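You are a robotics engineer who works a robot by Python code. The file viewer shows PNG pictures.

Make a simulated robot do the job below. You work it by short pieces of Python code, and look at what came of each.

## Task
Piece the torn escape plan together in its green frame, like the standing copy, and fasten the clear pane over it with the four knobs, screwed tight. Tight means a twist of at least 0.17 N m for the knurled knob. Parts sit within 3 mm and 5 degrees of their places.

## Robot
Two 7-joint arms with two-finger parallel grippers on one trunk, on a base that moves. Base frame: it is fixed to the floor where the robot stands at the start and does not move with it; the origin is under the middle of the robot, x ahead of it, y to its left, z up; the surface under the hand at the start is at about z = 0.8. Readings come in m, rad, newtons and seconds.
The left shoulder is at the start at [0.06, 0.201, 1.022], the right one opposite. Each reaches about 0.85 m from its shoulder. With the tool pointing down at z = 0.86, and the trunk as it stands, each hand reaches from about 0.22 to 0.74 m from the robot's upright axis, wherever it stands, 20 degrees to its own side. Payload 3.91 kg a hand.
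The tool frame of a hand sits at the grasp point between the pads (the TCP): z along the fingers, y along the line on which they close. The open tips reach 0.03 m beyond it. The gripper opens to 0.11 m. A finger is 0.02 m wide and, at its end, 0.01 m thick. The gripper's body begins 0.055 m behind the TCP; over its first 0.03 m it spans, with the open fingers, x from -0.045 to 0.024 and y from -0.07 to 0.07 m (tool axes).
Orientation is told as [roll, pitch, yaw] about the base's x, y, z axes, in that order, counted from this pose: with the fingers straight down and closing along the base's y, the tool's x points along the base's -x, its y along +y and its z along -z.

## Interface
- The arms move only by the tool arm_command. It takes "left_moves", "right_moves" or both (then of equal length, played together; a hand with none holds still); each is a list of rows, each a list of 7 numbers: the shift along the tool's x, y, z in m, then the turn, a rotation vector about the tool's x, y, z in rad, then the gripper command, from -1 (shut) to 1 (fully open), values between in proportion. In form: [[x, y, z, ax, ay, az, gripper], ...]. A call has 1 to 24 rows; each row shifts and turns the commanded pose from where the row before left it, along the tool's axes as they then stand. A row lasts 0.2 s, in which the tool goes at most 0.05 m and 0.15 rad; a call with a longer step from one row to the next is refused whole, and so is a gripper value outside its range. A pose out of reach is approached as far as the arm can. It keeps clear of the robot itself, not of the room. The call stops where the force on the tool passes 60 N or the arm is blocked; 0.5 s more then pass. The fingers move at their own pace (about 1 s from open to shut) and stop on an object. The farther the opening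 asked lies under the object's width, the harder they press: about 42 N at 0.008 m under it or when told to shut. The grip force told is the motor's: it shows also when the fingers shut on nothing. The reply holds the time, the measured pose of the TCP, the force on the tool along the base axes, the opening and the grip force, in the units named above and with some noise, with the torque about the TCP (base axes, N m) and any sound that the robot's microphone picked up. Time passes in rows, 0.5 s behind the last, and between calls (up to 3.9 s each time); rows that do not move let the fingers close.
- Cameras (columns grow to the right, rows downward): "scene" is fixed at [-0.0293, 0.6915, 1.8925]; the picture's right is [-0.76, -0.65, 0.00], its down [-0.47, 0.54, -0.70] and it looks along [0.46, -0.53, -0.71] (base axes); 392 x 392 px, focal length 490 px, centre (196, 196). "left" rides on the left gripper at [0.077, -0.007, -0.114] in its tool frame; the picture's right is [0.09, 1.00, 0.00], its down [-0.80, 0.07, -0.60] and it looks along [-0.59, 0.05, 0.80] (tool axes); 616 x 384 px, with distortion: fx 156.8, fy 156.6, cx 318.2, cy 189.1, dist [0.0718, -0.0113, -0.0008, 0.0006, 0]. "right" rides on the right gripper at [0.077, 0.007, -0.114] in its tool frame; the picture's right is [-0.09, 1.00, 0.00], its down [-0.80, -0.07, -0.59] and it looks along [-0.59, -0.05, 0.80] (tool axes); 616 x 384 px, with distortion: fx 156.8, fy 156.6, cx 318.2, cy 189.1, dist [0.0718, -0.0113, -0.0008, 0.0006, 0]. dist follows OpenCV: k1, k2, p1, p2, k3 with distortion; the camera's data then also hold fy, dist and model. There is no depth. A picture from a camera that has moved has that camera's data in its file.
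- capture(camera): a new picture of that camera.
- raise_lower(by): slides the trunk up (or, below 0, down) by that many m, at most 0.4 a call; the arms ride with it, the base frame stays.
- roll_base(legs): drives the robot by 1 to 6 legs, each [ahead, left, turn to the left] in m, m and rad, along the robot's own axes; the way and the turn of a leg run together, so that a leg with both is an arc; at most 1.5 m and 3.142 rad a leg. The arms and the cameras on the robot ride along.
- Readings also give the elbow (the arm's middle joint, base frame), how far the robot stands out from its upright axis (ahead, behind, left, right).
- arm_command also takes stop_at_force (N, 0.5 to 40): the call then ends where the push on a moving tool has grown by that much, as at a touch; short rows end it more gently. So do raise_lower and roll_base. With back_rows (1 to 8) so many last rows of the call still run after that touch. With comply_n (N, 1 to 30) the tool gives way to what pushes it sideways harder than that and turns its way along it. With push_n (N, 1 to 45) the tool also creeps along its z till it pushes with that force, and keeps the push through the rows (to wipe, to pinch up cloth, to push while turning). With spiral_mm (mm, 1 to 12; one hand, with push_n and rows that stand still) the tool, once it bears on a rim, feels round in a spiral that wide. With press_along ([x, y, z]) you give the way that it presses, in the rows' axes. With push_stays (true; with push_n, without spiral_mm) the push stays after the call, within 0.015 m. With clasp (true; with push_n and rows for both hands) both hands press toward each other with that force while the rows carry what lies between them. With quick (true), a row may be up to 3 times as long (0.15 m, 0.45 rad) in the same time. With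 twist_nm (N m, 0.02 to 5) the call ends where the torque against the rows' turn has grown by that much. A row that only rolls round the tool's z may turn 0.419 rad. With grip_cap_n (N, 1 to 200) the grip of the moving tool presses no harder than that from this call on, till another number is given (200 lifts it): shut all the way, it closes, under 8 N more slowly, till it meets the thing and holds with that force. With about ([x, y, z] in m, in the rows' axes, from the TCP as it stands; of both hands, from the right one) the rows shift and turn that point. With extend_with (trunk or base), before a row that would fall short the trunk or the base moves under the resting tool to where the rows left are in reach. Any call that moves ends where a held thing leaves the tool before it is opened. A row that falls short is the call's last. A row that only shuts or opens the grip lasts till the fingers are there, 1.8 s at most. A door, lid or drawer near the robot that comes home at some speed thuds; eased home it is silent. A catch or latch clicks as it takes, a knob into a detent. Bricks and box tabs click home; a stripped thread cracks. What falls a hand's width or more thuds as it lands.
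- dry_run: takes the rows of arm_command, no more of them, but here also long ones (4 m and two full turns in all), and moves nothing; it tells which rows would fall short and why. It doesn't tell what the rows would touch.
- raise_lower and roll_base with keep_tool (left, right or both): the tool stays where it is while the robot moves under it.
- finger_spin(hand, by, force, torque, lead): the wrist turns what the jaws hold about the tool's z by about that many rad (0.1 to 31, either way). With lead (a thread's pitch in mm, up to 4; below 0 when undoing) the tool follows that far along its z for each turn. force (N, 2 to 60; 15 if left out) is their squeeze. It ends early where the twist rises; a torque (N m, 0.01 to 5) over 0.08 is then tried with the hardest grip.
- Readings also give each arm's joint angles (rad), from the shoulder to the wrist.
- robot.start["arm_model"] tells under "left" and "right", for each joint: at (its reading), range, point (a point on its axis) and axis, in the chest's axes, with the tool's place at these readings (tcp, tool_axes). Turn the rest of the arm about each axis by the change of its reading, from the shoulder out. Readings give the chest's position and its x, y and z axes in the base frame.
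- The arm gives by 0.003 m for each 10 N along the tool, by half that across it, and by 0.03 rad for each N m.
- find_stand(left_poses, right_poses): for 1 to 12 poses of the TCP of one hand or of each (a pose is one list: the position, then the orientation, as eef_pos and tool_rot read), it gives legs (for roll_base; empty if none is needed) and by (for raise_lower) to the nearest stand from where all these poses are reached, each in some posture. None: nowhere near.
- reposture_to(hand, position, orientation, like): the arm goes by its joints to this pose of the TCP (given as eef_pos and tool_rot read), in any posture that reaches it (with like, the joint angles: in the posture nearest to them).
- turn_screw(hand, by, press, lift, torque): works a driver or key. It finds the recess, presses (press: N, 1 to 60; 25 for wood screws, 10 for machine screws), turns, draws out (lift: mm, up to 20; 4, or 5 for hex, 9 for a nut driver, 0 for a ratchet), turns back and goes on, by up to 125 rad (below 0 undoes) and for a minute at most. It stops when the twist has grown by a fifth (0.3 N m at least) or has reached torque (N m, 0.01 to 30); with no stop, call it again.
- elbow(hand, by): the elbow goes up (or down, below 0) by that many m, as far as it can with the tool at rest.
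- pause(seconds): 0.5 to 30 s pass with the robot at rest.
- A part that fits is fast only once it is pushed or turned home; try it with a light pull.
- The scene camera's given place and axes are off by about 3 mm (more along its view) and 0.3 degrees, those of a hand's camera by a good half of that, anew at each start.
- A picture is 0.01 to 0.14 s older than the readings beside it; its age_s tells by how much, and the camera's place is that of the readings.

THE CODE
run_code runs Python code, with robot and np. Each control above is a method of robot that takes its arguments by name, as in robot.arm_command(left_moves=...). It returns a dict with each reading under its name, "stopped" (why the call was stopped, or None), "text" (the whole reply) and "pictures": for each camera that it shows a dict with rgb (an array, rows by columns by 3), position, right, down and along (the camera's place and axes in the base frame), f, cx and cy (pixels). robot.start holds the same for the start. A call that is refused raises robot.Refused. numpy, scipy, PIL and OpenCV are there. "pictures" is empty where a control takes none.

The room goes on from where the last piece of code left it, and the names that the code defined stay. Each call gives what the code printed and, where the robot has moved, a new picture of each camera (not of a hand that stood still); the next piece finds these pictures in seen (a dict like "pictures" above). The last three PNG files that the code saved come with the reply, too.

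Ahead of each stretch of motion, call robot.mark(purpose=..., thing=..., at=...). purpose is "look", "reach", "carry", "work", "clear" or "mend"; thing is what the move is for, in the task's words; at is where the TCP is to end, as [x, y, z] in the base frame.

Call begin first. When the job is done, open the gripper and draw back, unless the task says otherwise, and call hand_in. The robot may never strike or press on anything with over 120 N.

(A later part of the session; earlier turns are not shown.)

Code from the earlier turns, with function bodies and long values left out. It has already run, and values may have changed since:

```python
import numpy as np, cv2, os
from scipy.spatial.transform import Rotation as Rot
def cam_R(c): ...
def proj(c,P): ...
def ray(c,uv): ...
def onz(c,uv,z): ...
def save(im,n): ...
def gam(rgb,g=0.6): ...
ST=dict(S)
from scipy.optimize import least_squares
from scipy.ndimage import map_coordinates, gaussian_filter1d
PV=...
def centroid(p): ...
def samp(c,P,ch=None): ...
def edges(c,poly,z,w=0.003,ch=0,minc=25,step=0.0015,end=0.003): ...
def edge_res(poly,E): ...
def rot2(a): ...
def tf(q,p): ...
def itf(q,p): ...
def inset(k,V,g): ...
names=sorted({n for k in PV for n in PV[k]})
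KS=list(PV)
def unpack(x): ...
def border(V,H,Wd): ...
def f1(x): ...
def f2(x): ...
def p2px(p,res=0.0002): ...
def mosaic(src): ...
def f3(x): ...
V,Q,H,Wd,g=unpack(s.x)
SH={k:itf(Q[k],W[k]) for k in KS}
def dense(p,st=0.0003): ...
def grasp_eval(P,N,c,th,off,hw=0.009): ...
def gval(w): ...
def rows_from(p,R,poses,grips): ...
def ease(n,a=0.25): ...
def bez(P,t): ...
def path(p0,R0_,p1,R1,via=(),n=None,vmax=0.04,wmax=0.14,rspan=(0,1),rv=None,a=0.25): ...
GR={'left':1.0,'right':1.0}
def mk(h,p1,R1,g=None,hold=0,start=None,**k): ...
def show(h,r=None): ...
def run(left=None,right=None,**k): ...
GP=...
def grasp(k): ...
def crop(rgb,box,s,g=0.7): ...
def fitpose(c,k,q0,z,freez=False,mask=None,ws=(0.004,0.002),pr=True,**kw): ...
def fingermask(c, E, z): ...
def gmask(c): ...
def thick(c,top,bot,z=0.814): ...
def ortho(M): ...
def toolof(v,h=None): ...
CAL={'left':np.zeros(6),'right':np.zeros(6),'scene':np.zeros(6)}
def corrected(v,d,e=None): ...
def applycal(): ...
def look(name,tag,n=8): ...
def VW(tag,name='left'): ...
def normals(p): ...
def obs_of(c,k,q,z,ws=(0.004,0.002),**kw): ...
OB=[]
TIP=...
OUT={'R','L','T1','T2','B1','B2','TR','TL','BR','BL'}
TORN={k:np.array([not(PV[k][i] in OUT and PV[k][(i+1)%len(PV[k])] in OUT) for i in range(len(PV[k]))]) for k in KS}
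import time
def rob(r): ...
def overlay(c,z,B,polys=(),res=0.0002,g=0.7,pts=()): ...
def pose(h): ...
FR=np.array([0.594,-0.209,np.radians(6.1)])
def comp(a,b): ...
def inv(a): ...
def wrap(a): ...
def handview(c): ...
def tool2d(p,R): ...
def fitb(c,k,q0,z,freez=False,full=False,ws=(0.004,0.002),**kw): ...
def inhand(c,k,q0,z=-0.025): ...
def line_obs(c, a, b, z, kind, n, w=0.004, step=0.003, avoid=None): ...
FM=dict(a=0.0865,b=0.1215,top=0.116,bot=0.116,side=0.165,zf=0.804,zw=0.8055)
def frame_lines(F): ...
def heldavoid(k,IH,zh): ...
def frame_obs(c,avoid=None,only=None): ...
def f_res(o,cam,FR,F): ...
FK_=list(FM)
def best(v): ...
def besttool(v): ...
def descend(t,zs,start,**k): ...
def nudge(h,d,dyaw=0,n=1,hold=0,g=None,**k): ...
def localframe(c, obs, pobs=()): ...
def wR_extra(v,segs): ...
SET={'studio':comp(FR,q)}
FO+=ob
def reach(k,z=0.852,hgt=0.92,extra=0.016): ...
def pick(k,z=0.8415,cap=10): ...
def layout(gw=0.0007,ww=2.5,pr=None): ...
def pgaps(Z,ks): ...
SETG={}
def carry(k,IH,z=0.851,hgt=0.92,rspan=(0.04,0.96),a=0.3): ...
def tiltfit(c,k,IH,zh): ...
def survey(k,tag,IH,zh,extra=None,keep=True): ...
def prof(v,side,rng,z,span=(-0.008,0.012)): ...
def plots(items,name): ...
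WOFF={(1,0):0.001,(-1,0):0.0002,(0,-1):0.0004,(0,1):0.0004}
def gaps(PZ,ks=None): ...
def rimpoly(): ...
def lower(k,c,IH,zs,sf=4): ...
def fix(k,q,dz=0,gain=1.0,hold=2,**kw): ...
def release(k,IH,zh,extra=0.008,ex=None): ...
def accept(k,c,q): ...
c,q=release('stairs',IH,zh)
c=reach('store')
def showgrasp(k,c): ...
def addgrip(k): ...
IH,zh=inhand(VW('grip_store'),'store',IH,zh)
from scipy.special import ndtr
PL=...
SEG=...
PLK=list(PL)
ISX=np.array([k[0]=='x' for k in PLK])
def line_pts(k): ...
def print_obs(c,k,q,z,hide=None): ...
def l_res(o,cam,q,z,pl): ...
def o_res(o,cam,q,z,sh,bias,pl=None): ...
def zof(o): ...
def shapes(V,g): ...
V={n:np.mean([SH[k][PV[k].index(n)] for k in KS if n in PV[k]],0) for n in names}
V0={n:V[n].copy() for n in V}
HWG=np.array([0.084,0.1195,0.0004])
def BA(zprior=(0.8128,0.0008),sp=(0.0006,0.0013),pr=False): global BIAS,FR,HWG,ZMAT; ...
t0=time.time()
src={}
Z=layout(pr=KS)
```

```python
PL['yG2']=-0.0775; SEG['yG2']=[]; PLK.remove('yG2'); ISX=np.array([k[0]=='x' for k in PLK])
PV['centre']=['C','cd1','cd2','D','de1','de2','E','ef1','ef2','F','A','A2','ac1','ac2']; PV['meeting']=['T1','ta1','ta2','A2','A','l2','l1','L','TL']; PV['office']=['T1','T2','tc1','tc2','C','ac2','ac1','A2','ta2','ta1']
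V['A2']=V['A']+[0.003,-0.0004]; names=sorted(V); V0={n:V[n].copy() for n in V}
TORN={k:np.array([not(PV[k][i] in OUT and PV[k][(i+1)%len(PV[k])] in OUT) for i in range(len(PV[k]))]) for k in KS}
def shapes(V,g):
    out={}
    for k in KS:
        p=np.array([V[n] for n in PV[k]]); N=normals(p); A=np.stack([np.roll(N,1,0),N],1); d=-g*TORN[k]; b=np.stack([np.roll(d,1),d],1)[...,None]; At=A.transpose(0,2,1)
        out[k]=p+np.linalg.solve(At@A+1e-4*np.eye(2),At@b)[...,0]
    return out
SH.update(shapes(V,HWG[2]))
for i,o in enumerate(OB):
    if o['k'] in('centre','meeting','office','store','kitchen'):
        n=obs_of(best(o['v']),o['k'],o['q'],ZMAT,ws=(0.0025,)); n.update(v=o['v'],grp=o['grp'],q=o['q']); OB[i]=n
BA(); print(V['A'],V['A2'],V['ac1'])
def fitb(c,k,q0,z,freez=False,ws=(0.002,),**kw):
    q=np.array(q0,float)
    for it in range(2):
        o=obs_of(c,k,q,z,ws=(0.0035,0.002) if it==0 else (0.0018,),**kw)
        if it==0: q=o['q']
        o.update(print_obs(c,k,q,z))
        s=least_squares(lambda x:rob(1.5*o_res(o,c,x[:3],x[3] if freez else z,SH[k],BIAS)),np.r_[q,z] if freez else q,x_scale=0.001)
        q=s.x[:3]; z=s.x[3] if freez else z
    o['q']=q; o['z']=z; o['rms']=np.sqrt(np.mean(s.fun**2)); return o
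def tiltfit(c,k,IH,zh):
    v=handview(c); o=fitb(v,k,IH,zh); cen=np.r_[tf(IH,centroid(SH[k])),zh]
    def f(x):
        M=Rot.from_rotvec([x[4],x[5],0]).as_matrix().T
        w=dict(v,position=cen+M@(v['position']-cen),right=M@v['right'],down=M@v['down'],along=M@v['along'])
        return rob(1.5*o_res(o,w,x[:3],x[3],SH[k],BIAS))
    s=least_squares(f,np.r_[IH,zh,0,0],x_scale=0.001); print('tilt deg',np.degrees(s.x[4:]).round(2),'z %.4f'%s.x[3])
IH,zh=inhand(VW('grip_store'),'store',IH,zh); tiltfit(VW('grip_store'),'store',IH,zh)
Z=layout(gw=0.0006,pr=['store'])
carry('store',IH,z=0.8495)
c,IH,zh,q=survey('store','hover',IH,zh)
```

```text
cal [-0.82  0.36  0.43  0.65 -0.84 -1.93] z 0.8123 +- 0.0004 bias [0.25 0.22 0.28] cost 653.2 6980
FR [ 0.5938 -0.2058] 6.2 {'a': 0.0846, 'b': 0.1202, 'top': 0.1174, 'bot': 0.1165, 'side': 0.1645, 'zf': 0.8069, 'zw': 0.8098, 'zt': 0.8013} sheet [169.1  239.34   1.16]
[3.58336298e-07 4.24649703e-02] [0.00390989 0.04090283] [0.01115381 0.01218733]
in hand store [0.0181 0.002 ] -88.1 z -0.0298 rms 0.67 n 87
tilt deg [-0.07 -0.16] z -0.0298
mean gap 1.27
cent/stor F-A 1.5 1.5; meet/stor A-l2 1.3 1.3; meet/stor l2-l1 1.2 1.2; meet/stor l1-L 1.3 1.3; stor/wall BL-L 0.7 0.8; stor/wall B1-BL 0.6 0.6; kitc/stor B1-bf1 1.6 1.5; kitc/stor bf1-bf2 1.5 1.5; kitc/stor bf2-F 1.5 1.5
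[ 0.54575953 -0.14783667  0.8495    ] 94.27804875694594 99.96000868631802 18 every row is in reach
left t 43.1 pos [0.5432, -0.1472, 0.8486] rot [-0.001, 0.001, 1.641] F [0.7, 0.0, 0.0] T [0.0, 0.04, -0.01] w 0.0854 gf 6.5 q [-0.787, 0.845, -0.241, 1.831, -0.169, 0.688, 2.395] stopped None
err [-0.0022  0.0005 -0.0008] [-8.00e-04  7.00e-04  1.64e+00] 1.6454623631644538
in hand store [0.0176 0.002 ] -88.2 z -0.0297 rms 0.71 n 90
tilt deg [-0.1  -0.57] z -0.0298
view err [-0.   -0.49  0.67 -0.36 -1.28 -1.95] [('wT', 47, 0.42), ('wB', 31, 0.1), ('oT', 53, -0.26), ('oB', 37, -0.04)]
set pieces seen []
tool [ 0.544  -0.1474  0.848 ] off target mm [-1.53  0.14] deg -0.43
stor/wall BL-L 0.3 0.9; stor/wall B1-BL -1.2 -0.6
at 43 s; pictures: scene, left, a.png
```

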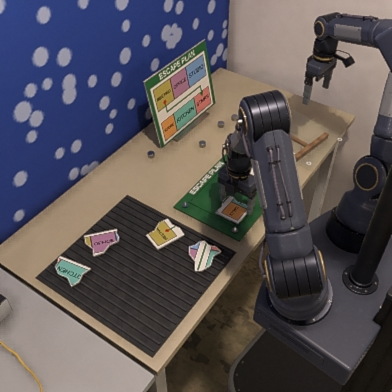

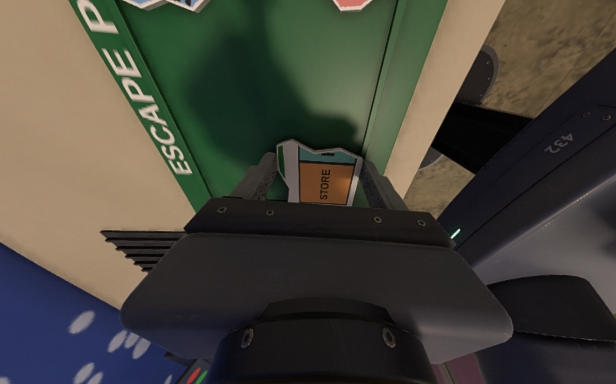

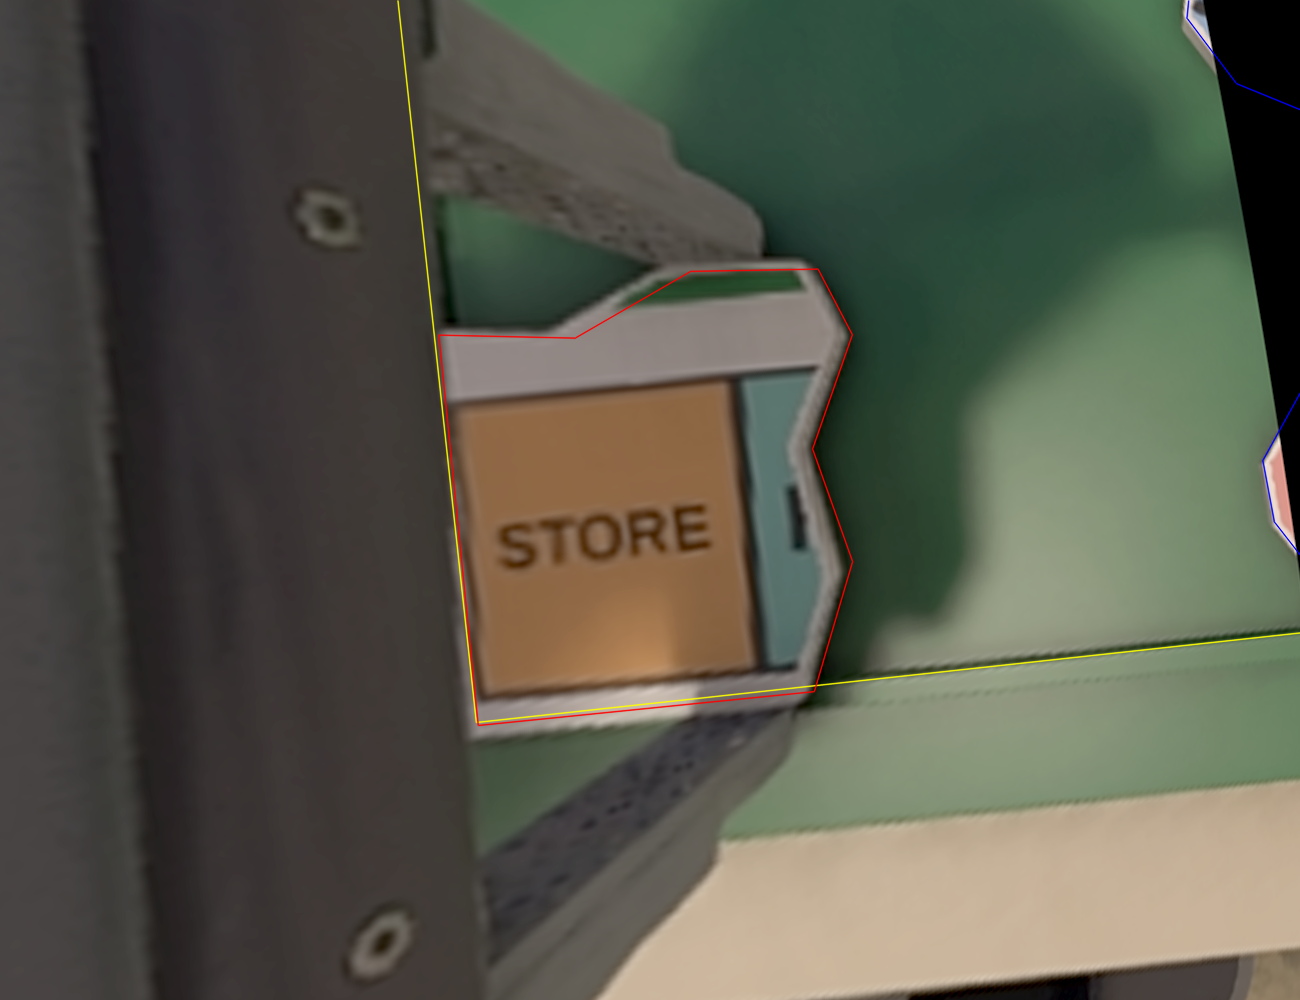

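```python
def setobs(c,k):
    po=[]
    for j in SET:
        if j==k: continue
        z=FM['zf']+0.005; cb=best(c); E=edges(cb,tf(SET[j],SH[j]),z,w=0.002)
        if len(E)==0: continue
        E=E[fingermask(cb,E,z)]; nm=PV[j]
        freeedge=np.array([not any(m!=j and (m in SET or (m==k and c['tag'].startswith('rel'))) and nm[i] in PV[m] and nm[(i+1)%len(nm)] in PV[m] for m in KS) for i in range(len(nm))])
        P=np.c_[E[:,1:3],np.full(len(E),z)]; uv=proj(cb,P)
        ok=np.array([('_hp' not in c) or cv2.pointPolygonTest(np.ascontiguousarray(c['_hp']),tuple(map(float,u)),True)<-6 for u in uv],bool)&freeedge[E[:,0].astype(int)]
        E,P,uv=E[ok],P[ok],uv[ok]; i=E[:,0].astype(int); n=normals(tf(SET[j],SH[j]))[i]; t=np.c_[-n[:,1],n[:,0]]
        Jn=(proj(cb,P+np.c_[n,0*i]*1e-4)-uv)*1e4; Jt=(proj(cb,P+np.c_[t,0*i]*1e-4)-uv)*1e4
        ppm=abs(Jn[:,0]*Jt[:,1]-Jn[:,1]*Jt[:,0])/np.linalg.norm(Jt,axis=1); tc=cb['position']-P
        o=dict(k=j,v=c,i=i,d=ray(cb,uv)@cam_R(cb).T,ppm=ppm,side=np.maximum(0,(tc[:,:2]*n).sum(1)/tc[:,2]*0.005*ppm),q=SET[j],uv=uv,grp=SETG.get(j,'set_'+j))
        o.update(print_obs(cb,j,SET[j],z,hide=c.get('_hp')))
        if len(i)+len(o['li'])>=6: po.append(o)
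    return po
def survey(k,tag,IH,zh,extra=None,keep=True,c=None):
    c=c or look('left',tag+'_'+k,12); IH,zh=inhand(c,k,IH,zh); av=heldavoid(k,IH,zh); av(c,np.array([0.6,0,0.8])); tiltfit(c,k,IH,zh)
    for it in range(2):
        ob=frame_obs(best(c),av)+(extra(c) if extra else []); po=setobs(c,k)
        for o in ob: o['v']=c
        localframe(c,ob,po)
    print('set pieces seen',[(o['k'],len(o['i']),len(o['li']),float(np.sqrt(np.mean(o_res(o,best(c),o['q'],zof(o),SH[o['k']],BIAS)**2)).round(2))) for o in po])
    if keep: FO[:]=[o for o in FO if o['v'] is not c]+ob; OB[:]=[o for o in OB if o['v'] is not c]+po
    p,R=besttool(c); q=comp(inv(FR),comp(tool2d(p,R),IH)); ce=centroid(SH[k])
    print('tool',p.round(4),'underside %.4f'%(p[2]+zh-0.005),'off target mm',((tf(q,ce)-tf(Z[k],ce))*1000).round(2),'deg %.2f'%np.degrees(wrap(q[2]-Z[k][2])))
    pgaps({**{j:comp(inv(FR),SET[j]) for j in SET},k:q},[k])
    m=tf(comp(FR,q),ce); B=(m[0]-0.1,m[0]+0.1,m[1]-0.13,m[1]+0.13)
    save(overlay(best(c),FM['zf']+0.005,B,[(rimpoly(),(255,255,0)),(tf(comp(FR,q),SH[k]),(255,0,0))]+[(tf(SET[j],SH[j]),(0,0,255)) for j in SET if j!=k],0.00025,0.65),'a.png')
    return c,IH,zh,q
c,IH,zh,q=survey('store','hover',IH,zh,c=VW('hover_store'))
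os.remove('a.png')
plots([('L foot z=.807',prof(c,'L',(-0.003,0.014),0.807)),('B',prof(c,'B',(-0.04,0.02),0.8112)),('T',prof(c,'T',(-0.01,0.08),0.8112)),('hover_stairs L foot',prof(VW('hover_stairs'),'L',(-0.05,0.014),0.807))],'b.png')
```

```text
in hand store [0.0177 0.002 ] -88.2 z -0.0297 rms 0.72 n 90
tilt deg [-0.16 -0.7 ] z -0.0297
view err [-0.06 -0.46  0.67 -0.38 -1.03 -1.87] [('wT', 47, 0.43), ('wB', 30, 0.09), ('oT', 53, -0.21), ('oB', 37, -0.01)]
view err [-0.06 -0.47  0.67 -0.37 -1.05 -1.85] [('wT', 47, 0.43), ('wB', 30, 0.09), ('oT', 53, -0.2), ('oB', 37, -0.0)]
set pieces seen [('stairs', 6, 0, 0.69)]
tool [ 0.544  -0.1474  0.848 ] underside 0.8132 off target mm [-1.52  0.17] deg -0.42
stor/wall BL-L 0.3 0.9; stor/wall B1-BL -1.2 -0.6
at 43 s; pictures: b.png
```

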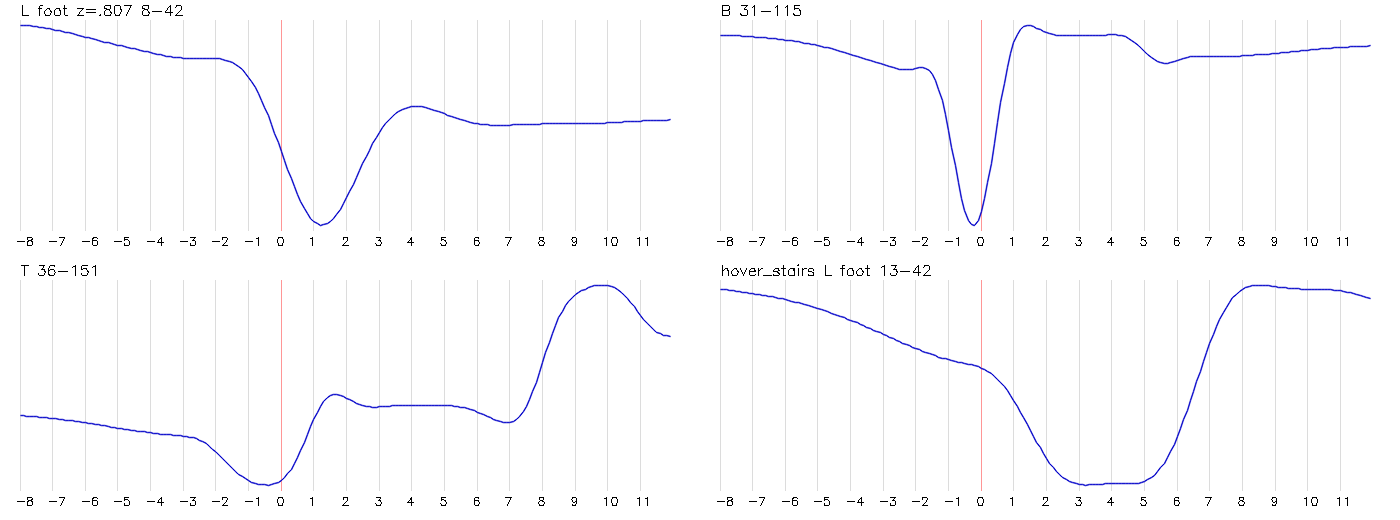

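```python
Z['store']=Z['store']+[0,-0.0005,0]
fix('store',q,-0.0022)
c,IH,zh,q=survey('store','down',IH,zh)
plots([('L foot z=.807',prof(c,'L',(-0.003,0.014),0.807)),('B',prof(c,'B',(-0.04,0.02),0.8112))],'b.png')
```

```text
nudge [ 1.71 -0.48] 0.42
left t 43.8 pos [0.5473, -0.1486, 0.8474] rot [0.001, -0.003, 1.648] F [0.5, -0.1, -0.1] T [0.02, -0.01, -0.01] w 0.0854 gf 6.8 q [-0.785, 0.853, -0.243, 1.822, -0.166, 0.691, 2.398] stopped None
mean force [0.27, -0.14, -0.15]
in hand store [0.0177 0.002 ] -88.23 z -0.0297 rms 0.73 n 88
tilt deg [-0.09 -0.42] z -0.0297
view err [ 1.05 -1.09  1.14 -0.22 -2.63  0.83] [('wT', 45, 0.45), ('wB', 32, 0.1), ('oT', 52, -0.3), ('oB', 38, -0.05)]
view err [ 1.01 -1.04  1.13 -0.12 -2.39  0.74] [('wT', 45, 0.41), ('wB', 32, 0.09), ('oT', 52, -0.28), ('oB', 38, -0.08)]
set pieces seen [('studio', 6, 0, 0.64), ('stairs', 9, 0, 1.57)]
tool [ 0.5463 -0.1485  0.8464] underside 0.8117 off target mm [ 0.49 -0.57] deg -0.06
stor/wall BL-L 1.8 1.9; stor/wall B1-BL 1.0 1.1
at 44 s; pictures: scene, a.png, b.png
```

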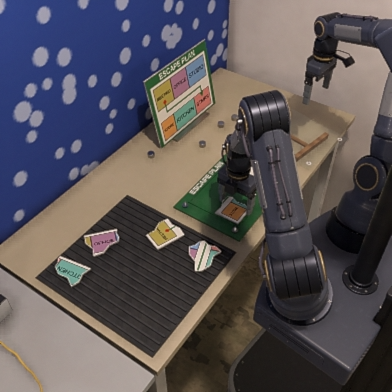

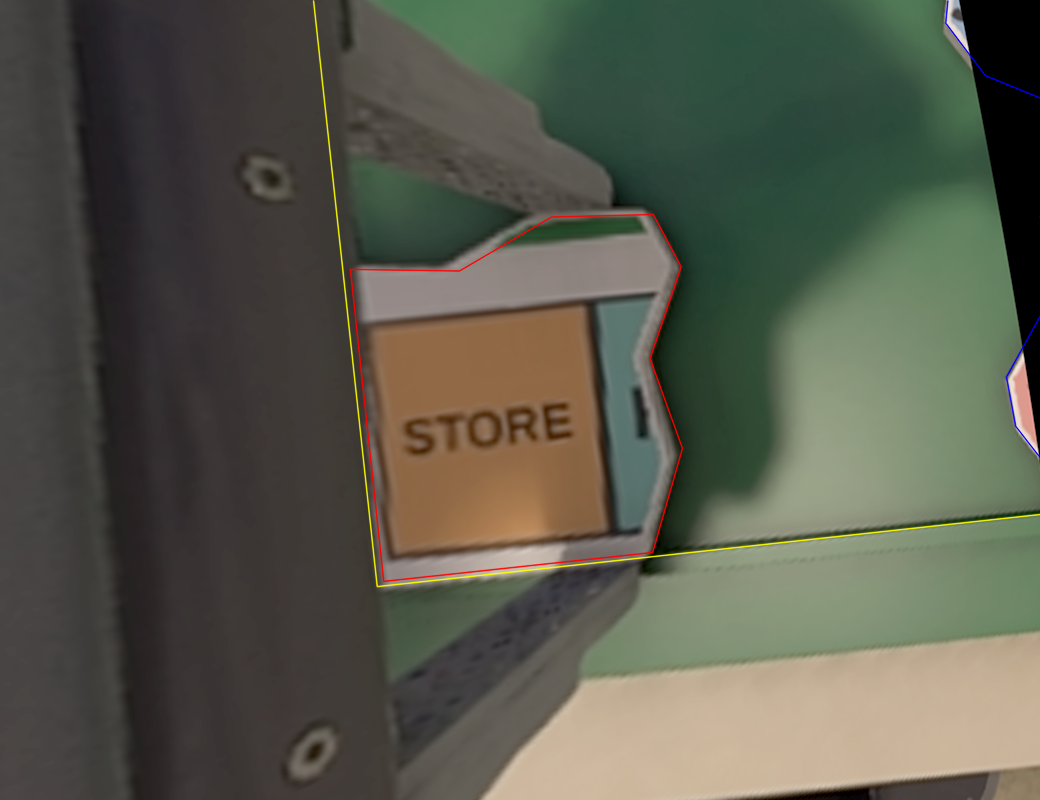

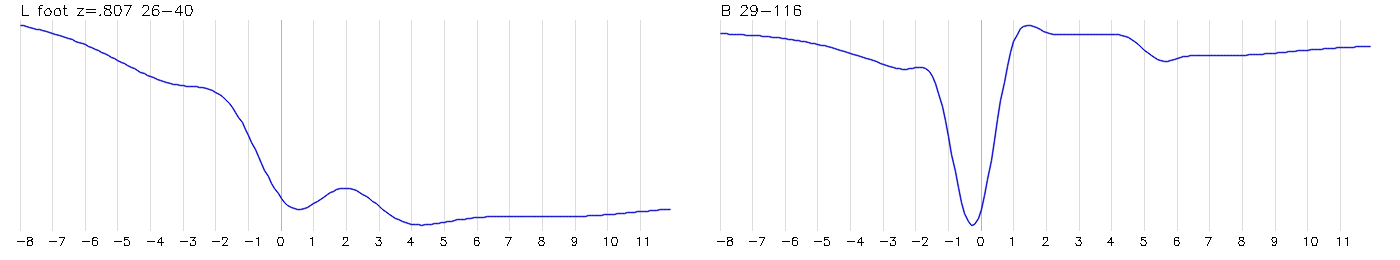

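```python
ST.pop('left_mean force',None); nudge('left',[-0.0004,0.0003,-0.002],hold=2); print(ST.get('left_mean force'))
c,IH,zh,q=survey('store','down2',IH,zh)
```

```text
left t 44.6 pos [0.5447, -0.1475, 0.8449] rot [0.001, -0.003, 1.648] F [0.5, -0.3, 0.7] T [0.02, 0.01, 0.03] w 0.0854 gf 6.6 q [-0.784, 0.857, -0.243, 1.824, -0.166, 0.684, 2.398] stopped None
[0.09, -0.44, -0.5]
in hand store [0.018 0.002] -88.18 z -0.0298 rms 0.80 n 89
tilt deg [ 0.2  -0.24] z -0.0298
view err [ 0.22 -0.46  0.67  0.11 -1.25 -0.97] [('wT', 47, 0.41), ('wB', 32, 0.1), ('oT', 53, -0.26), ('oB', 38, -0.02)]
view err [ 0.25 -0.44  0.71  0.12 -1.41 -1.02] [('wT', 47, 0.42), ('wB', 32, 0.11), ('oT', 53, -0.2), ('oB', 38, -0.0)]
set pieces seen [('stairs', 6, 0, 0.8)]
tool [ 0.5458 -0.1478  0.8443] underside 0.8095 off target mm [0.02 0.48] deg 0.08
stor/wall BL-L 0.8 0.7; stor/wall B1-BL 0.6 0.6
at 45 s; pictures: scene, a.png
```

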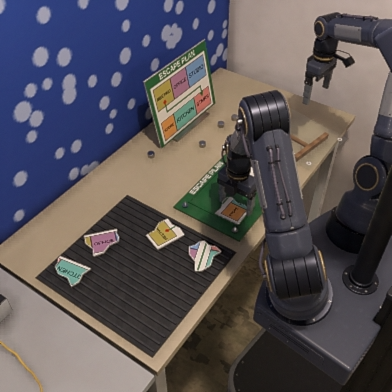

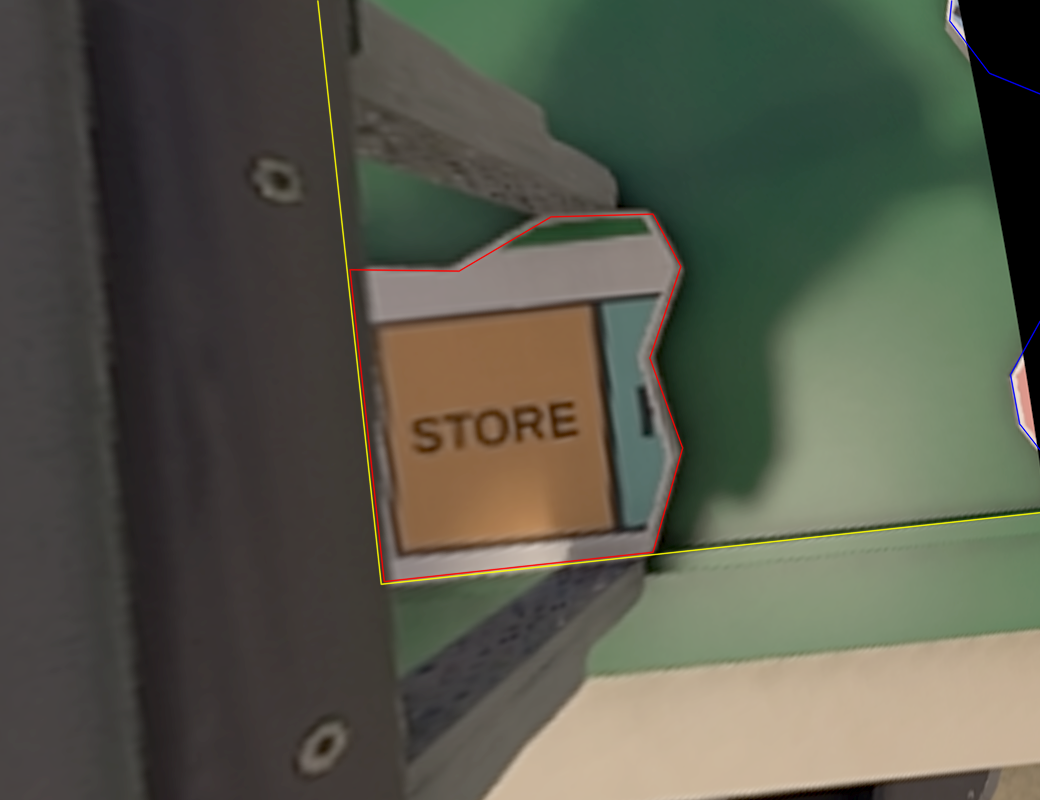

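```python
c,q=release('store',IH,zh)
```

```text
left t 45.4 pos [0.545, -0.1476, 0.8452] rot [0.001, -0.003, 1.648] F [0.1, 0.3, 0.0] T [0.02, 0.01, -0.02] w 0.0935 gf 0.0 q [-0.784, 0.857, -0.243, 1.822, -0.166, 0.686, 2.396] stopped None
in hand store [0.0187 0.002 ] -88.26 z -0.0335 rms 0.62 n 115
tilt deg [-0.06  0.55] z -0.0335
view err [ 0.15 -0.44  0.7  -0.19 -1.38 -1.2 ] [('wT', 45, 0.42), ('wB', 32, 0.1), ('oT', 53, -0.22), ('oB', 37, -0.03)]
view err [ 0.13 -0.43  0.69 -0.18 -1.35 -1.11] [('wT', 45, 0.43), ('wB', 31, 0.1), ('oT', 53, -0.29), ('oB', 37, -0.0)]
set pieces seen [('stairs', 7, 0, 0.95)]
tool [ 0.5462 -0.1478  0.8446] underside 0.8062 off target mm [0.43 1.14] deg 0.02
stor/wall BL-L 0.1 0.1; stor/wall B1-BL 1.0 1.0
top z 0.8111736515048767
at 45 s; pictures: scene, left, a.png, b.png
```

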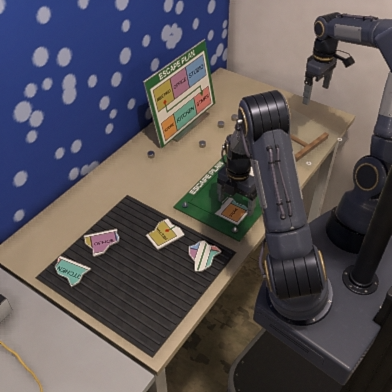

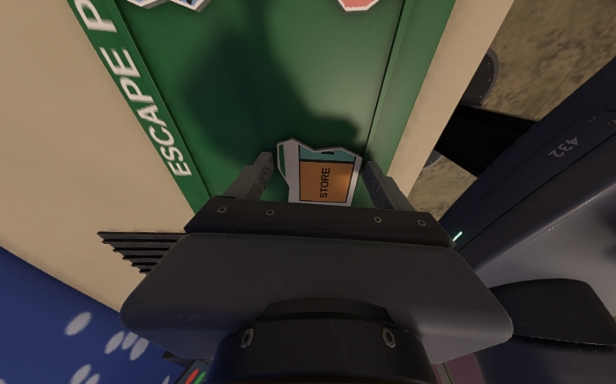

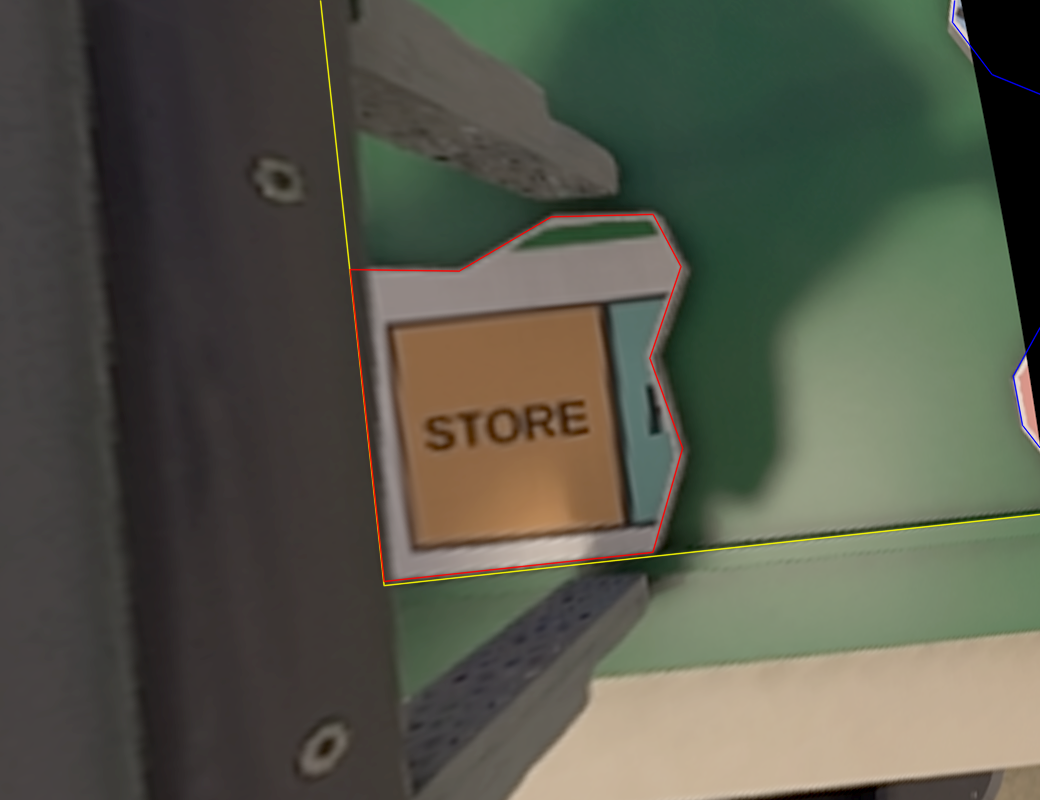

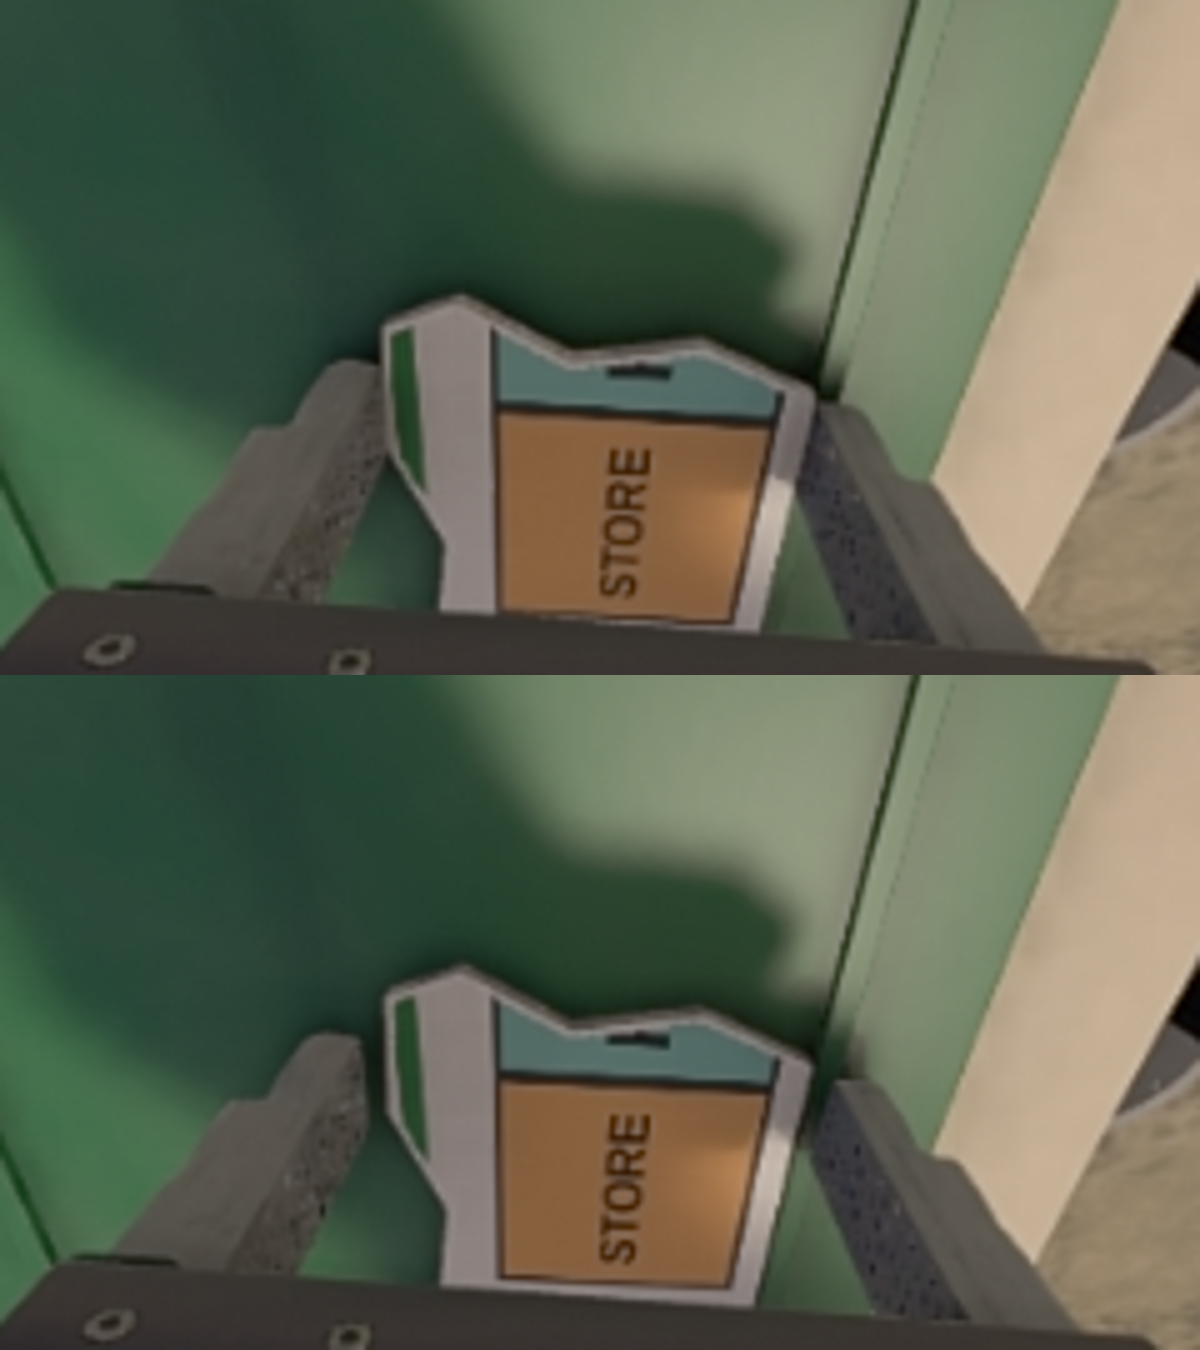

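```python
accept('store',c,q)
GP['meeting']=(0,-0.0165)
c=reach('meeting')
BA()
showgrasp('meeting',c)
```

```text
10 every row is in reach
left t 47.6 pos [0.6365, 0.0496, 0.8514] rot [0.001, 0.002, 1.333] F [-0.7, 1.4, 0.1] T [-0.01, -0.04, -0.02] w 0.0935 gf 0.0 q [-0.264, 0.703, -0.232, 1.749, -0.29, 0.752, 1.639] stopped None
err [-0.0002 -0.0011 -0.001 ] [5.0000e-04 2.0000e-03 1.3329e+00] 1.3299031064385116
centre 155 [-1.1 -0.4] -0.27
meeting 132 [-1.5 -0.7] -0.15
cal [-0.87  0.25  0.33  0.71 -0.87 -1.91] z 0.8124 +- 0.0004 bias [0.3  0.2  0.28] cost 785.0 8225
FR [ 0.5938 -0.2059] 6.2 {'a': 0.0845, 'b': 0.1193, 'top': 0.1172, 'bot': 0.1167, 'side': 0.1643, 'zf': 0.8072, 'zw': 0.8106, 'zt': 0.8012} sheet [168.86 238.98   1.23]
[0.6356 0.0506] 76.2 w 0.0788 ang 13.9 [0.0177 0.0177] com 0.0171 [0.6359 0.0499 0.851 ]
at 48 s; pictures: scene, left, a.png
```

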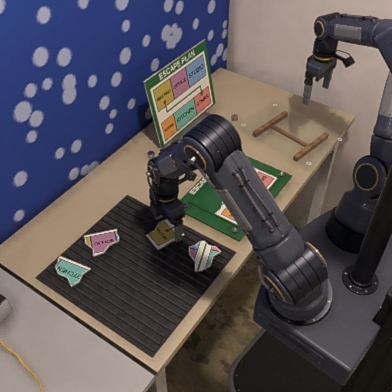

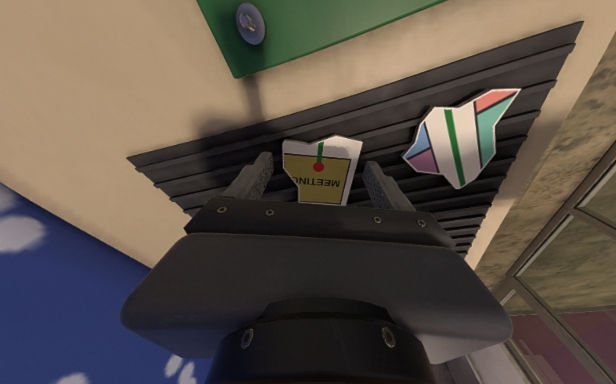

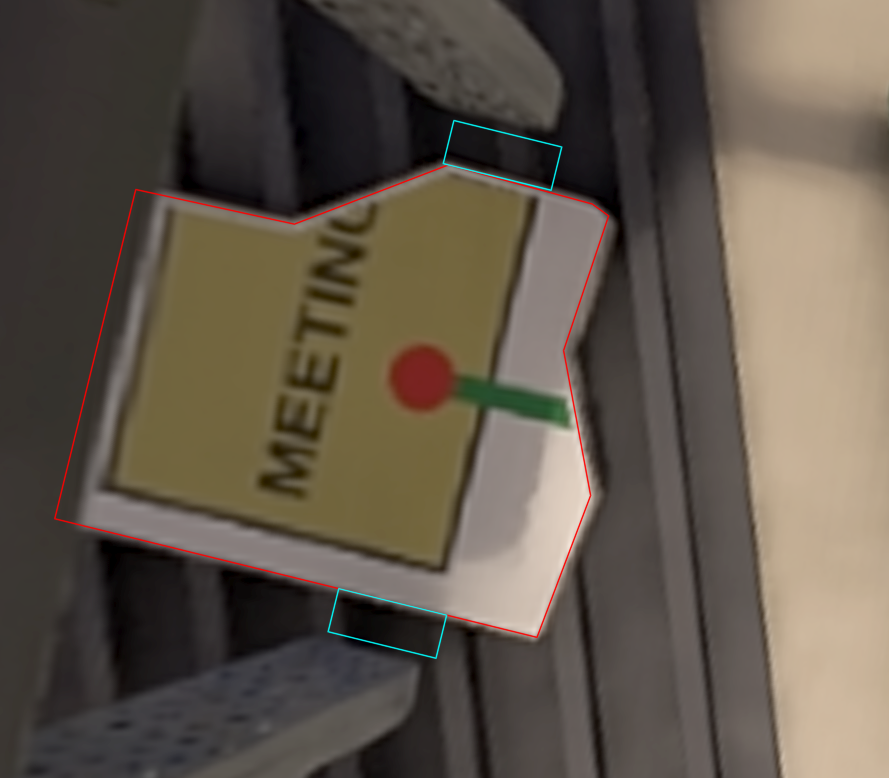

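```python
IH,zh=pick('meeting',z=0.8418); addgrip('meeting')
def to_rise(c,uv,n,z):
    out=[]; d=np.array([-n[1],n[0]]); ts=np.arange(-0.0005,0.0045,0.0001)
    for u in uv:
        p=onz(c,u,z)[:2]; v=np.mean([samp(c,np.c_[p+d*e+ts[:,None]*n,np.full(len(ts),z)],1) for e in(-0.0015,-0.0005,0.0005,0.0015)],0)
        if np.isnan(v).any(): continue
        g=np.gradient(gaussian_filter1d(v,2)); j=np.argmax(g)
        if 2<j<len(ts)-3: out.append(proj(c,np.r_[p+ts[j]*n,z]))
    return np.array(out).reshape(-1,2)
def conv(o,cam=None):
    if o['nm'][0]=='w' and not o.get('rise'):
        cb=cam or best(o['v']); n=rot2(FR[2])@np.array(frame_lines(FM)[o['nm']][4],float); o['uv']=to_rise(cb,o['uv'],n,0.811); o['d']=ray(cb,o['uv'])@cam_R(cb).T; o['rise']=True
    return o
FO[:]=[o for o in map(conv,FO) if len(o['d'])>3 and not(o['v']['tag'] in('base1','start') and o['nm'] in('wT','wB','oT'))]
_frame_obs=frame_obs
def frame_obs(c,avoid=None,only=None):
    z=FM['zw']; FM['zw']=z-0.0018
    try: ob=_frame_obs(c,avoid,only)
    finally: FM['zw']=z
    return [o for o in(conv(o,c) for o in ob) if len(o['d'])>3]
for k in WOFF: WOFF[k]=-0.0001
import inspect
def BA(zprior=(0.8128,0.0008),sp=(0.0006,0.0013),pr=False):
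    global BIAS,ZMAT,FR,HWG
    for o in OB:
        if 'li' not in o: o.update(print_obs(best(o['v']),o['k'],o['q'],zof(o),hide=o['v'].get('_hp') if not o['v']['tag'].endswith(o['k']) else None))
    grps=sorted({o['grp'] for o in OB}); x=[*CAL['left'],ZMAT,*BIAS,*FR,*[FM[k] for k in FK_]]; ix={}
    for g_ in grps: ix[g_]=len(x); x+=list([o for o in OB if o['grp']==g_][-1]['q'])
    iv=len(x); x+=list(np.concatenate([V[n] for n in names])); ih=len(x); x+=list(HWG); ip=len(x); x+=[PL[k] for k in PLK]
    vs={id(o['v']):o['v'] for o in OB+FO}; v0=np.concatenate([V0[n] for n in names])
    for i,v in vs.items(): ix[i]=len(x); x+=list(v.get('e',np.zeros(6)))
    def f(x):
        r=[x[:3]/0.0015,x[3:6]/0.003,x[7:10]/0.3]; cams={i:corrected(v,x[:6],x[ix[i]:ix[i]+6]) for i,v in vs.items()}
        Vx={n:x[iv+2*i:iv+2*i+2] for i,n in enumerate(names)}; sh=shapes(Vx,x[ih+2]); F=dict(zip(FK_,x[13:13+len(FK_)])); pl=x[ip:ip+len(PLK)]
        for o in OB: r.append(rob(1.3*o_res(o,cams[id(o['v'])],x[ix[o['grp']]:ix[o['grp']]+3],F['zf']+0.005 if o['grp'].startswith('set') else x[6],sh[o['k']],x[7:10],pl)))
        for o in FO:
            e,mpp=f_res(o,cams[id(o['v'])],x[10:13],F); r.append(rob(e/(0.25*mpp))*min(1,np.sqrt(12/len(e))))
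        r.append((x[iv:ih]-v0)/0.003); r.append(np.array(border(Vx,x[ih],x[ih+1]))/2e-5); r.append([(pl[0]+pl[3])/1e-4,(pl[5]+pl[6])/1e-4])
        for i in vs: r+= [x[ix[i]:ix[i]+3]/sp[0],x[ix[i]+3:ix[i]+6]/sp[1]]
        v=OB[0]['v']; p,R=toolof(v); r.append((proj(corrected(v,x[:6]),p+np.array(TIP['left'][0])@R.T)-TIP['left'][1]).ravel()/np.tile([0.3,0.6],4))
        r.append([(x[6]-zprior[0])/zprior[1],(F['zw']-F['zf']-0.0038)/0.0003,(F['zt']-0.8)/0.002,(F['b']-0.1215)/0.005])
        return np.concatenate(r)
    s=least_squares(f,np.array(x),x_scale='jac',max_nfev=8); x=s.x
    print('cal',(x[:6]*1000).round(2),'z %.4f'%x[6],'bias',x[7:10].round(2),'cost',s.cost.round(1),len(s.fun))
    CAL['left']=x[:6].copy(); applycal(); BIAS=x[7:10].copy(); ZMAT=x[6]; FR=x[10:13].copy(); FM.update(zip(FK_,x[13:13+len(FK_)]))
    V.update({n:x[iv+2*i:iv+2*i+2].copy() for i,n in enumerate(names)}); HWG=x[ih:ih+3].copy(); PL.update(zip(PLK,x[ip:ip+len(PLK)])); SH.update(shapes(V,HWG[2]))
    print('FR',FR[:2].round(4),np.degrees(FR[2]).round(2),{k:round(float(FM[k]),4) for k in FK_},'sheet',(HWG*2000).round(2))
    for k in KS:
        if 'mat_'+k in ix: Q[k]=x[ix['mat_'+k]:ix['mat_'+k]+3].copy()
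    for o in OB: o['q']=x[ix[o['grp']]:ix[o['grp']]+3].copy()
    for i,v in vs.items():
        v['e']=x[ix[i]:ix[i]+6].copy()
        if pr: print(v['tag'],(v['e']*1000).round(2))
BA()
for o in FO:
    if o['nm'][0]=='w': r_,_=f_res(o,best(o['v']),FR,FM); print(o['v']['tag'],o['nm'],len(r_),(np.median(r_)*1000).round(2),end='; ')
print(); Z=layout(gw=0.0006,pr=KS); print({k:(v*1000).round(1) for k,v in Z.items()})
IH,zh=inhand(VW('grip_meeting'),'meeting',IH,zh)
```

```text
w 0.07877220364779405 ang 13.92781821530408
left t 50.1 pos [0.6356, 0.0513, 0.8428] rot [-0.004, -0.003, 1.326] F [0.4, -0.5, -1.0] T [0.01, 0.0, -0.03] w 0.0781 gf 8.9 q [-0.26, 0.721, -0.237, 1.756, -0.298, 0.723, 1.635] stopped None
err [0.0006 0.0005 0.0006] [-0.0047 -0.0042  1.3244] 1.3295104348349513
in hand meeting [0.0153 0.0045] 0.56 z -0.0289 rms 0.59 n 96
cal [-0.94  0.29  0.4   0.67 -0.34 -1.91] z 0.8124 bias [0.32 0.2  0.28] cost 766.7 8480
FR [ 0.5941 -0.2057] 6.25 {'a': 0.0853, 'b': 0.1204, 'top': 0.1171, 'bot': 0.1169, 'side': 0.1643, 'zf': 0.8072, 'zw': 0.8116, 'zt': 0.8014} sheet [168.86 238.94   1.25]
base1 wR 54 -0.03; hover_studio wT 22 -0.01; hover_studio wB 45 0.07; hover_studio wR 4 0.13; touch_studio wT 21 0.01; touch_studio wB 44 0.05; touch_studio wR 4 -0.13; touch_studio wR 15 0.05; hover_studio wR 15 -0.1; down_studio wT 21 -0.01; down_studio wB 44 0.05; down_studio wR 16 -0.02; rel_studio wT 21 0.05; rel_studio wB 44 -0.03; rel_studio wR 4 -0.49; rel_studio wR 12 -0.09; hover_stairs wL 28 0.01; down_stairs wL 51 0.08; down2_stairs wL 52 0.04; rel_stairs wL 51 -0.03; hover_store wT 47 -0.03; hover_store wB 30 -0.01; down_store wT 45 -0.01; down_store wB 32 -0.03; down2_store wT 47 -0.01; down2_store wB 32 -0.0; rel_store wT 45 -0.03; rel_store wB 31 -0.02; 
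mean gap 1.54
stud/wall T2-TR 1.5 1.7; stud/wall TR-R -0.2 0.1; stai/stud D-r2 0.5 0.5; stai/stud r2-r1 0.7 0.7; stai/stud r1-R 0.5 0.5; stai/wall R-BR -0.3 -0.1; stai/wall BR-B2 0.6 0.8; stor/wall BL-L 0.1 0.2; stor/wall B1-BL 1.4 1.5; cent/stud C-cd1 1.4 1.4; cent/stud cd1-cd2 1.1 1.1; cent/stud cd2-D 1.4 1.4; cent/stai D-de1 1.7 1.7; cent/stai de1-de2 2.0 2.0; cent/stai de2-E 1.7 1.7; cent/kitc E-ef1 1.3 1.3; cent/kitc ef1-ef2 1.1 1.2; cent/kitc ef2-F 1.4 1.5; cent/stor F-A 1.8 1.8; cent/meet A-A2 1.9 1.9; cent/offi A2-ac1 1.6 1.6; cent/offi ac1-ac2 1.5 1.5; cent/offi ac2-C 1.6 1.6; meet/offi T1-ta1 1.9 1.8; meet/offi ta1-ta2 1.6 1.6; meet/offi ta2-A2 1.8 1.7; meet/stor A-l2 1.1 1.1; meet/stor l2-l1 0.8 0.8; meet/stor l1-L 1.1 1.1; meet/wall L-TL 0.7 0.7; meet/wall TL-T1 0.4 0.4; offi/wall T1-T2 0.6 0.7; offi/stud T2-tc1 1.9 1.9; offi/stud tc1-tc2 1.5 1.5; offi/stud tc2-C 1.8 1.8; kitc/wall B2-B1 0.7 0.6; kitc/stor B1-bf1 2.3 2.2; kitc/stor bf1-bf2 1.7 1.7; kitc/stor bf2-F 2.2 2.2; kitc/stai E-be2 2.2 2.2; kitc/stai be2-be1 2.1 2.0; kitc/stai be1-B2 2.1 2.1
{'studio': array([-0.6, -0.7, -3.2]), 'stairs': array([ 0.1, -1.1, -2.8]), 'store': array([ 0.6,  0.6, -0.5]), 'centre': array([-0.2, -0.3, -1.6]), 'meeting': array([0.5, 0.1, 0.4]), 'office': array([ 0.1, -0.4, -1.5]), 'kitchen': array([-0.2,  0. ,  1.2])}
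in hand meeting [0.0154 0.0045] 0.58 z -0.0290 rms 0.57 n 96
at 50 s; pictures: scene, left, a.png
```

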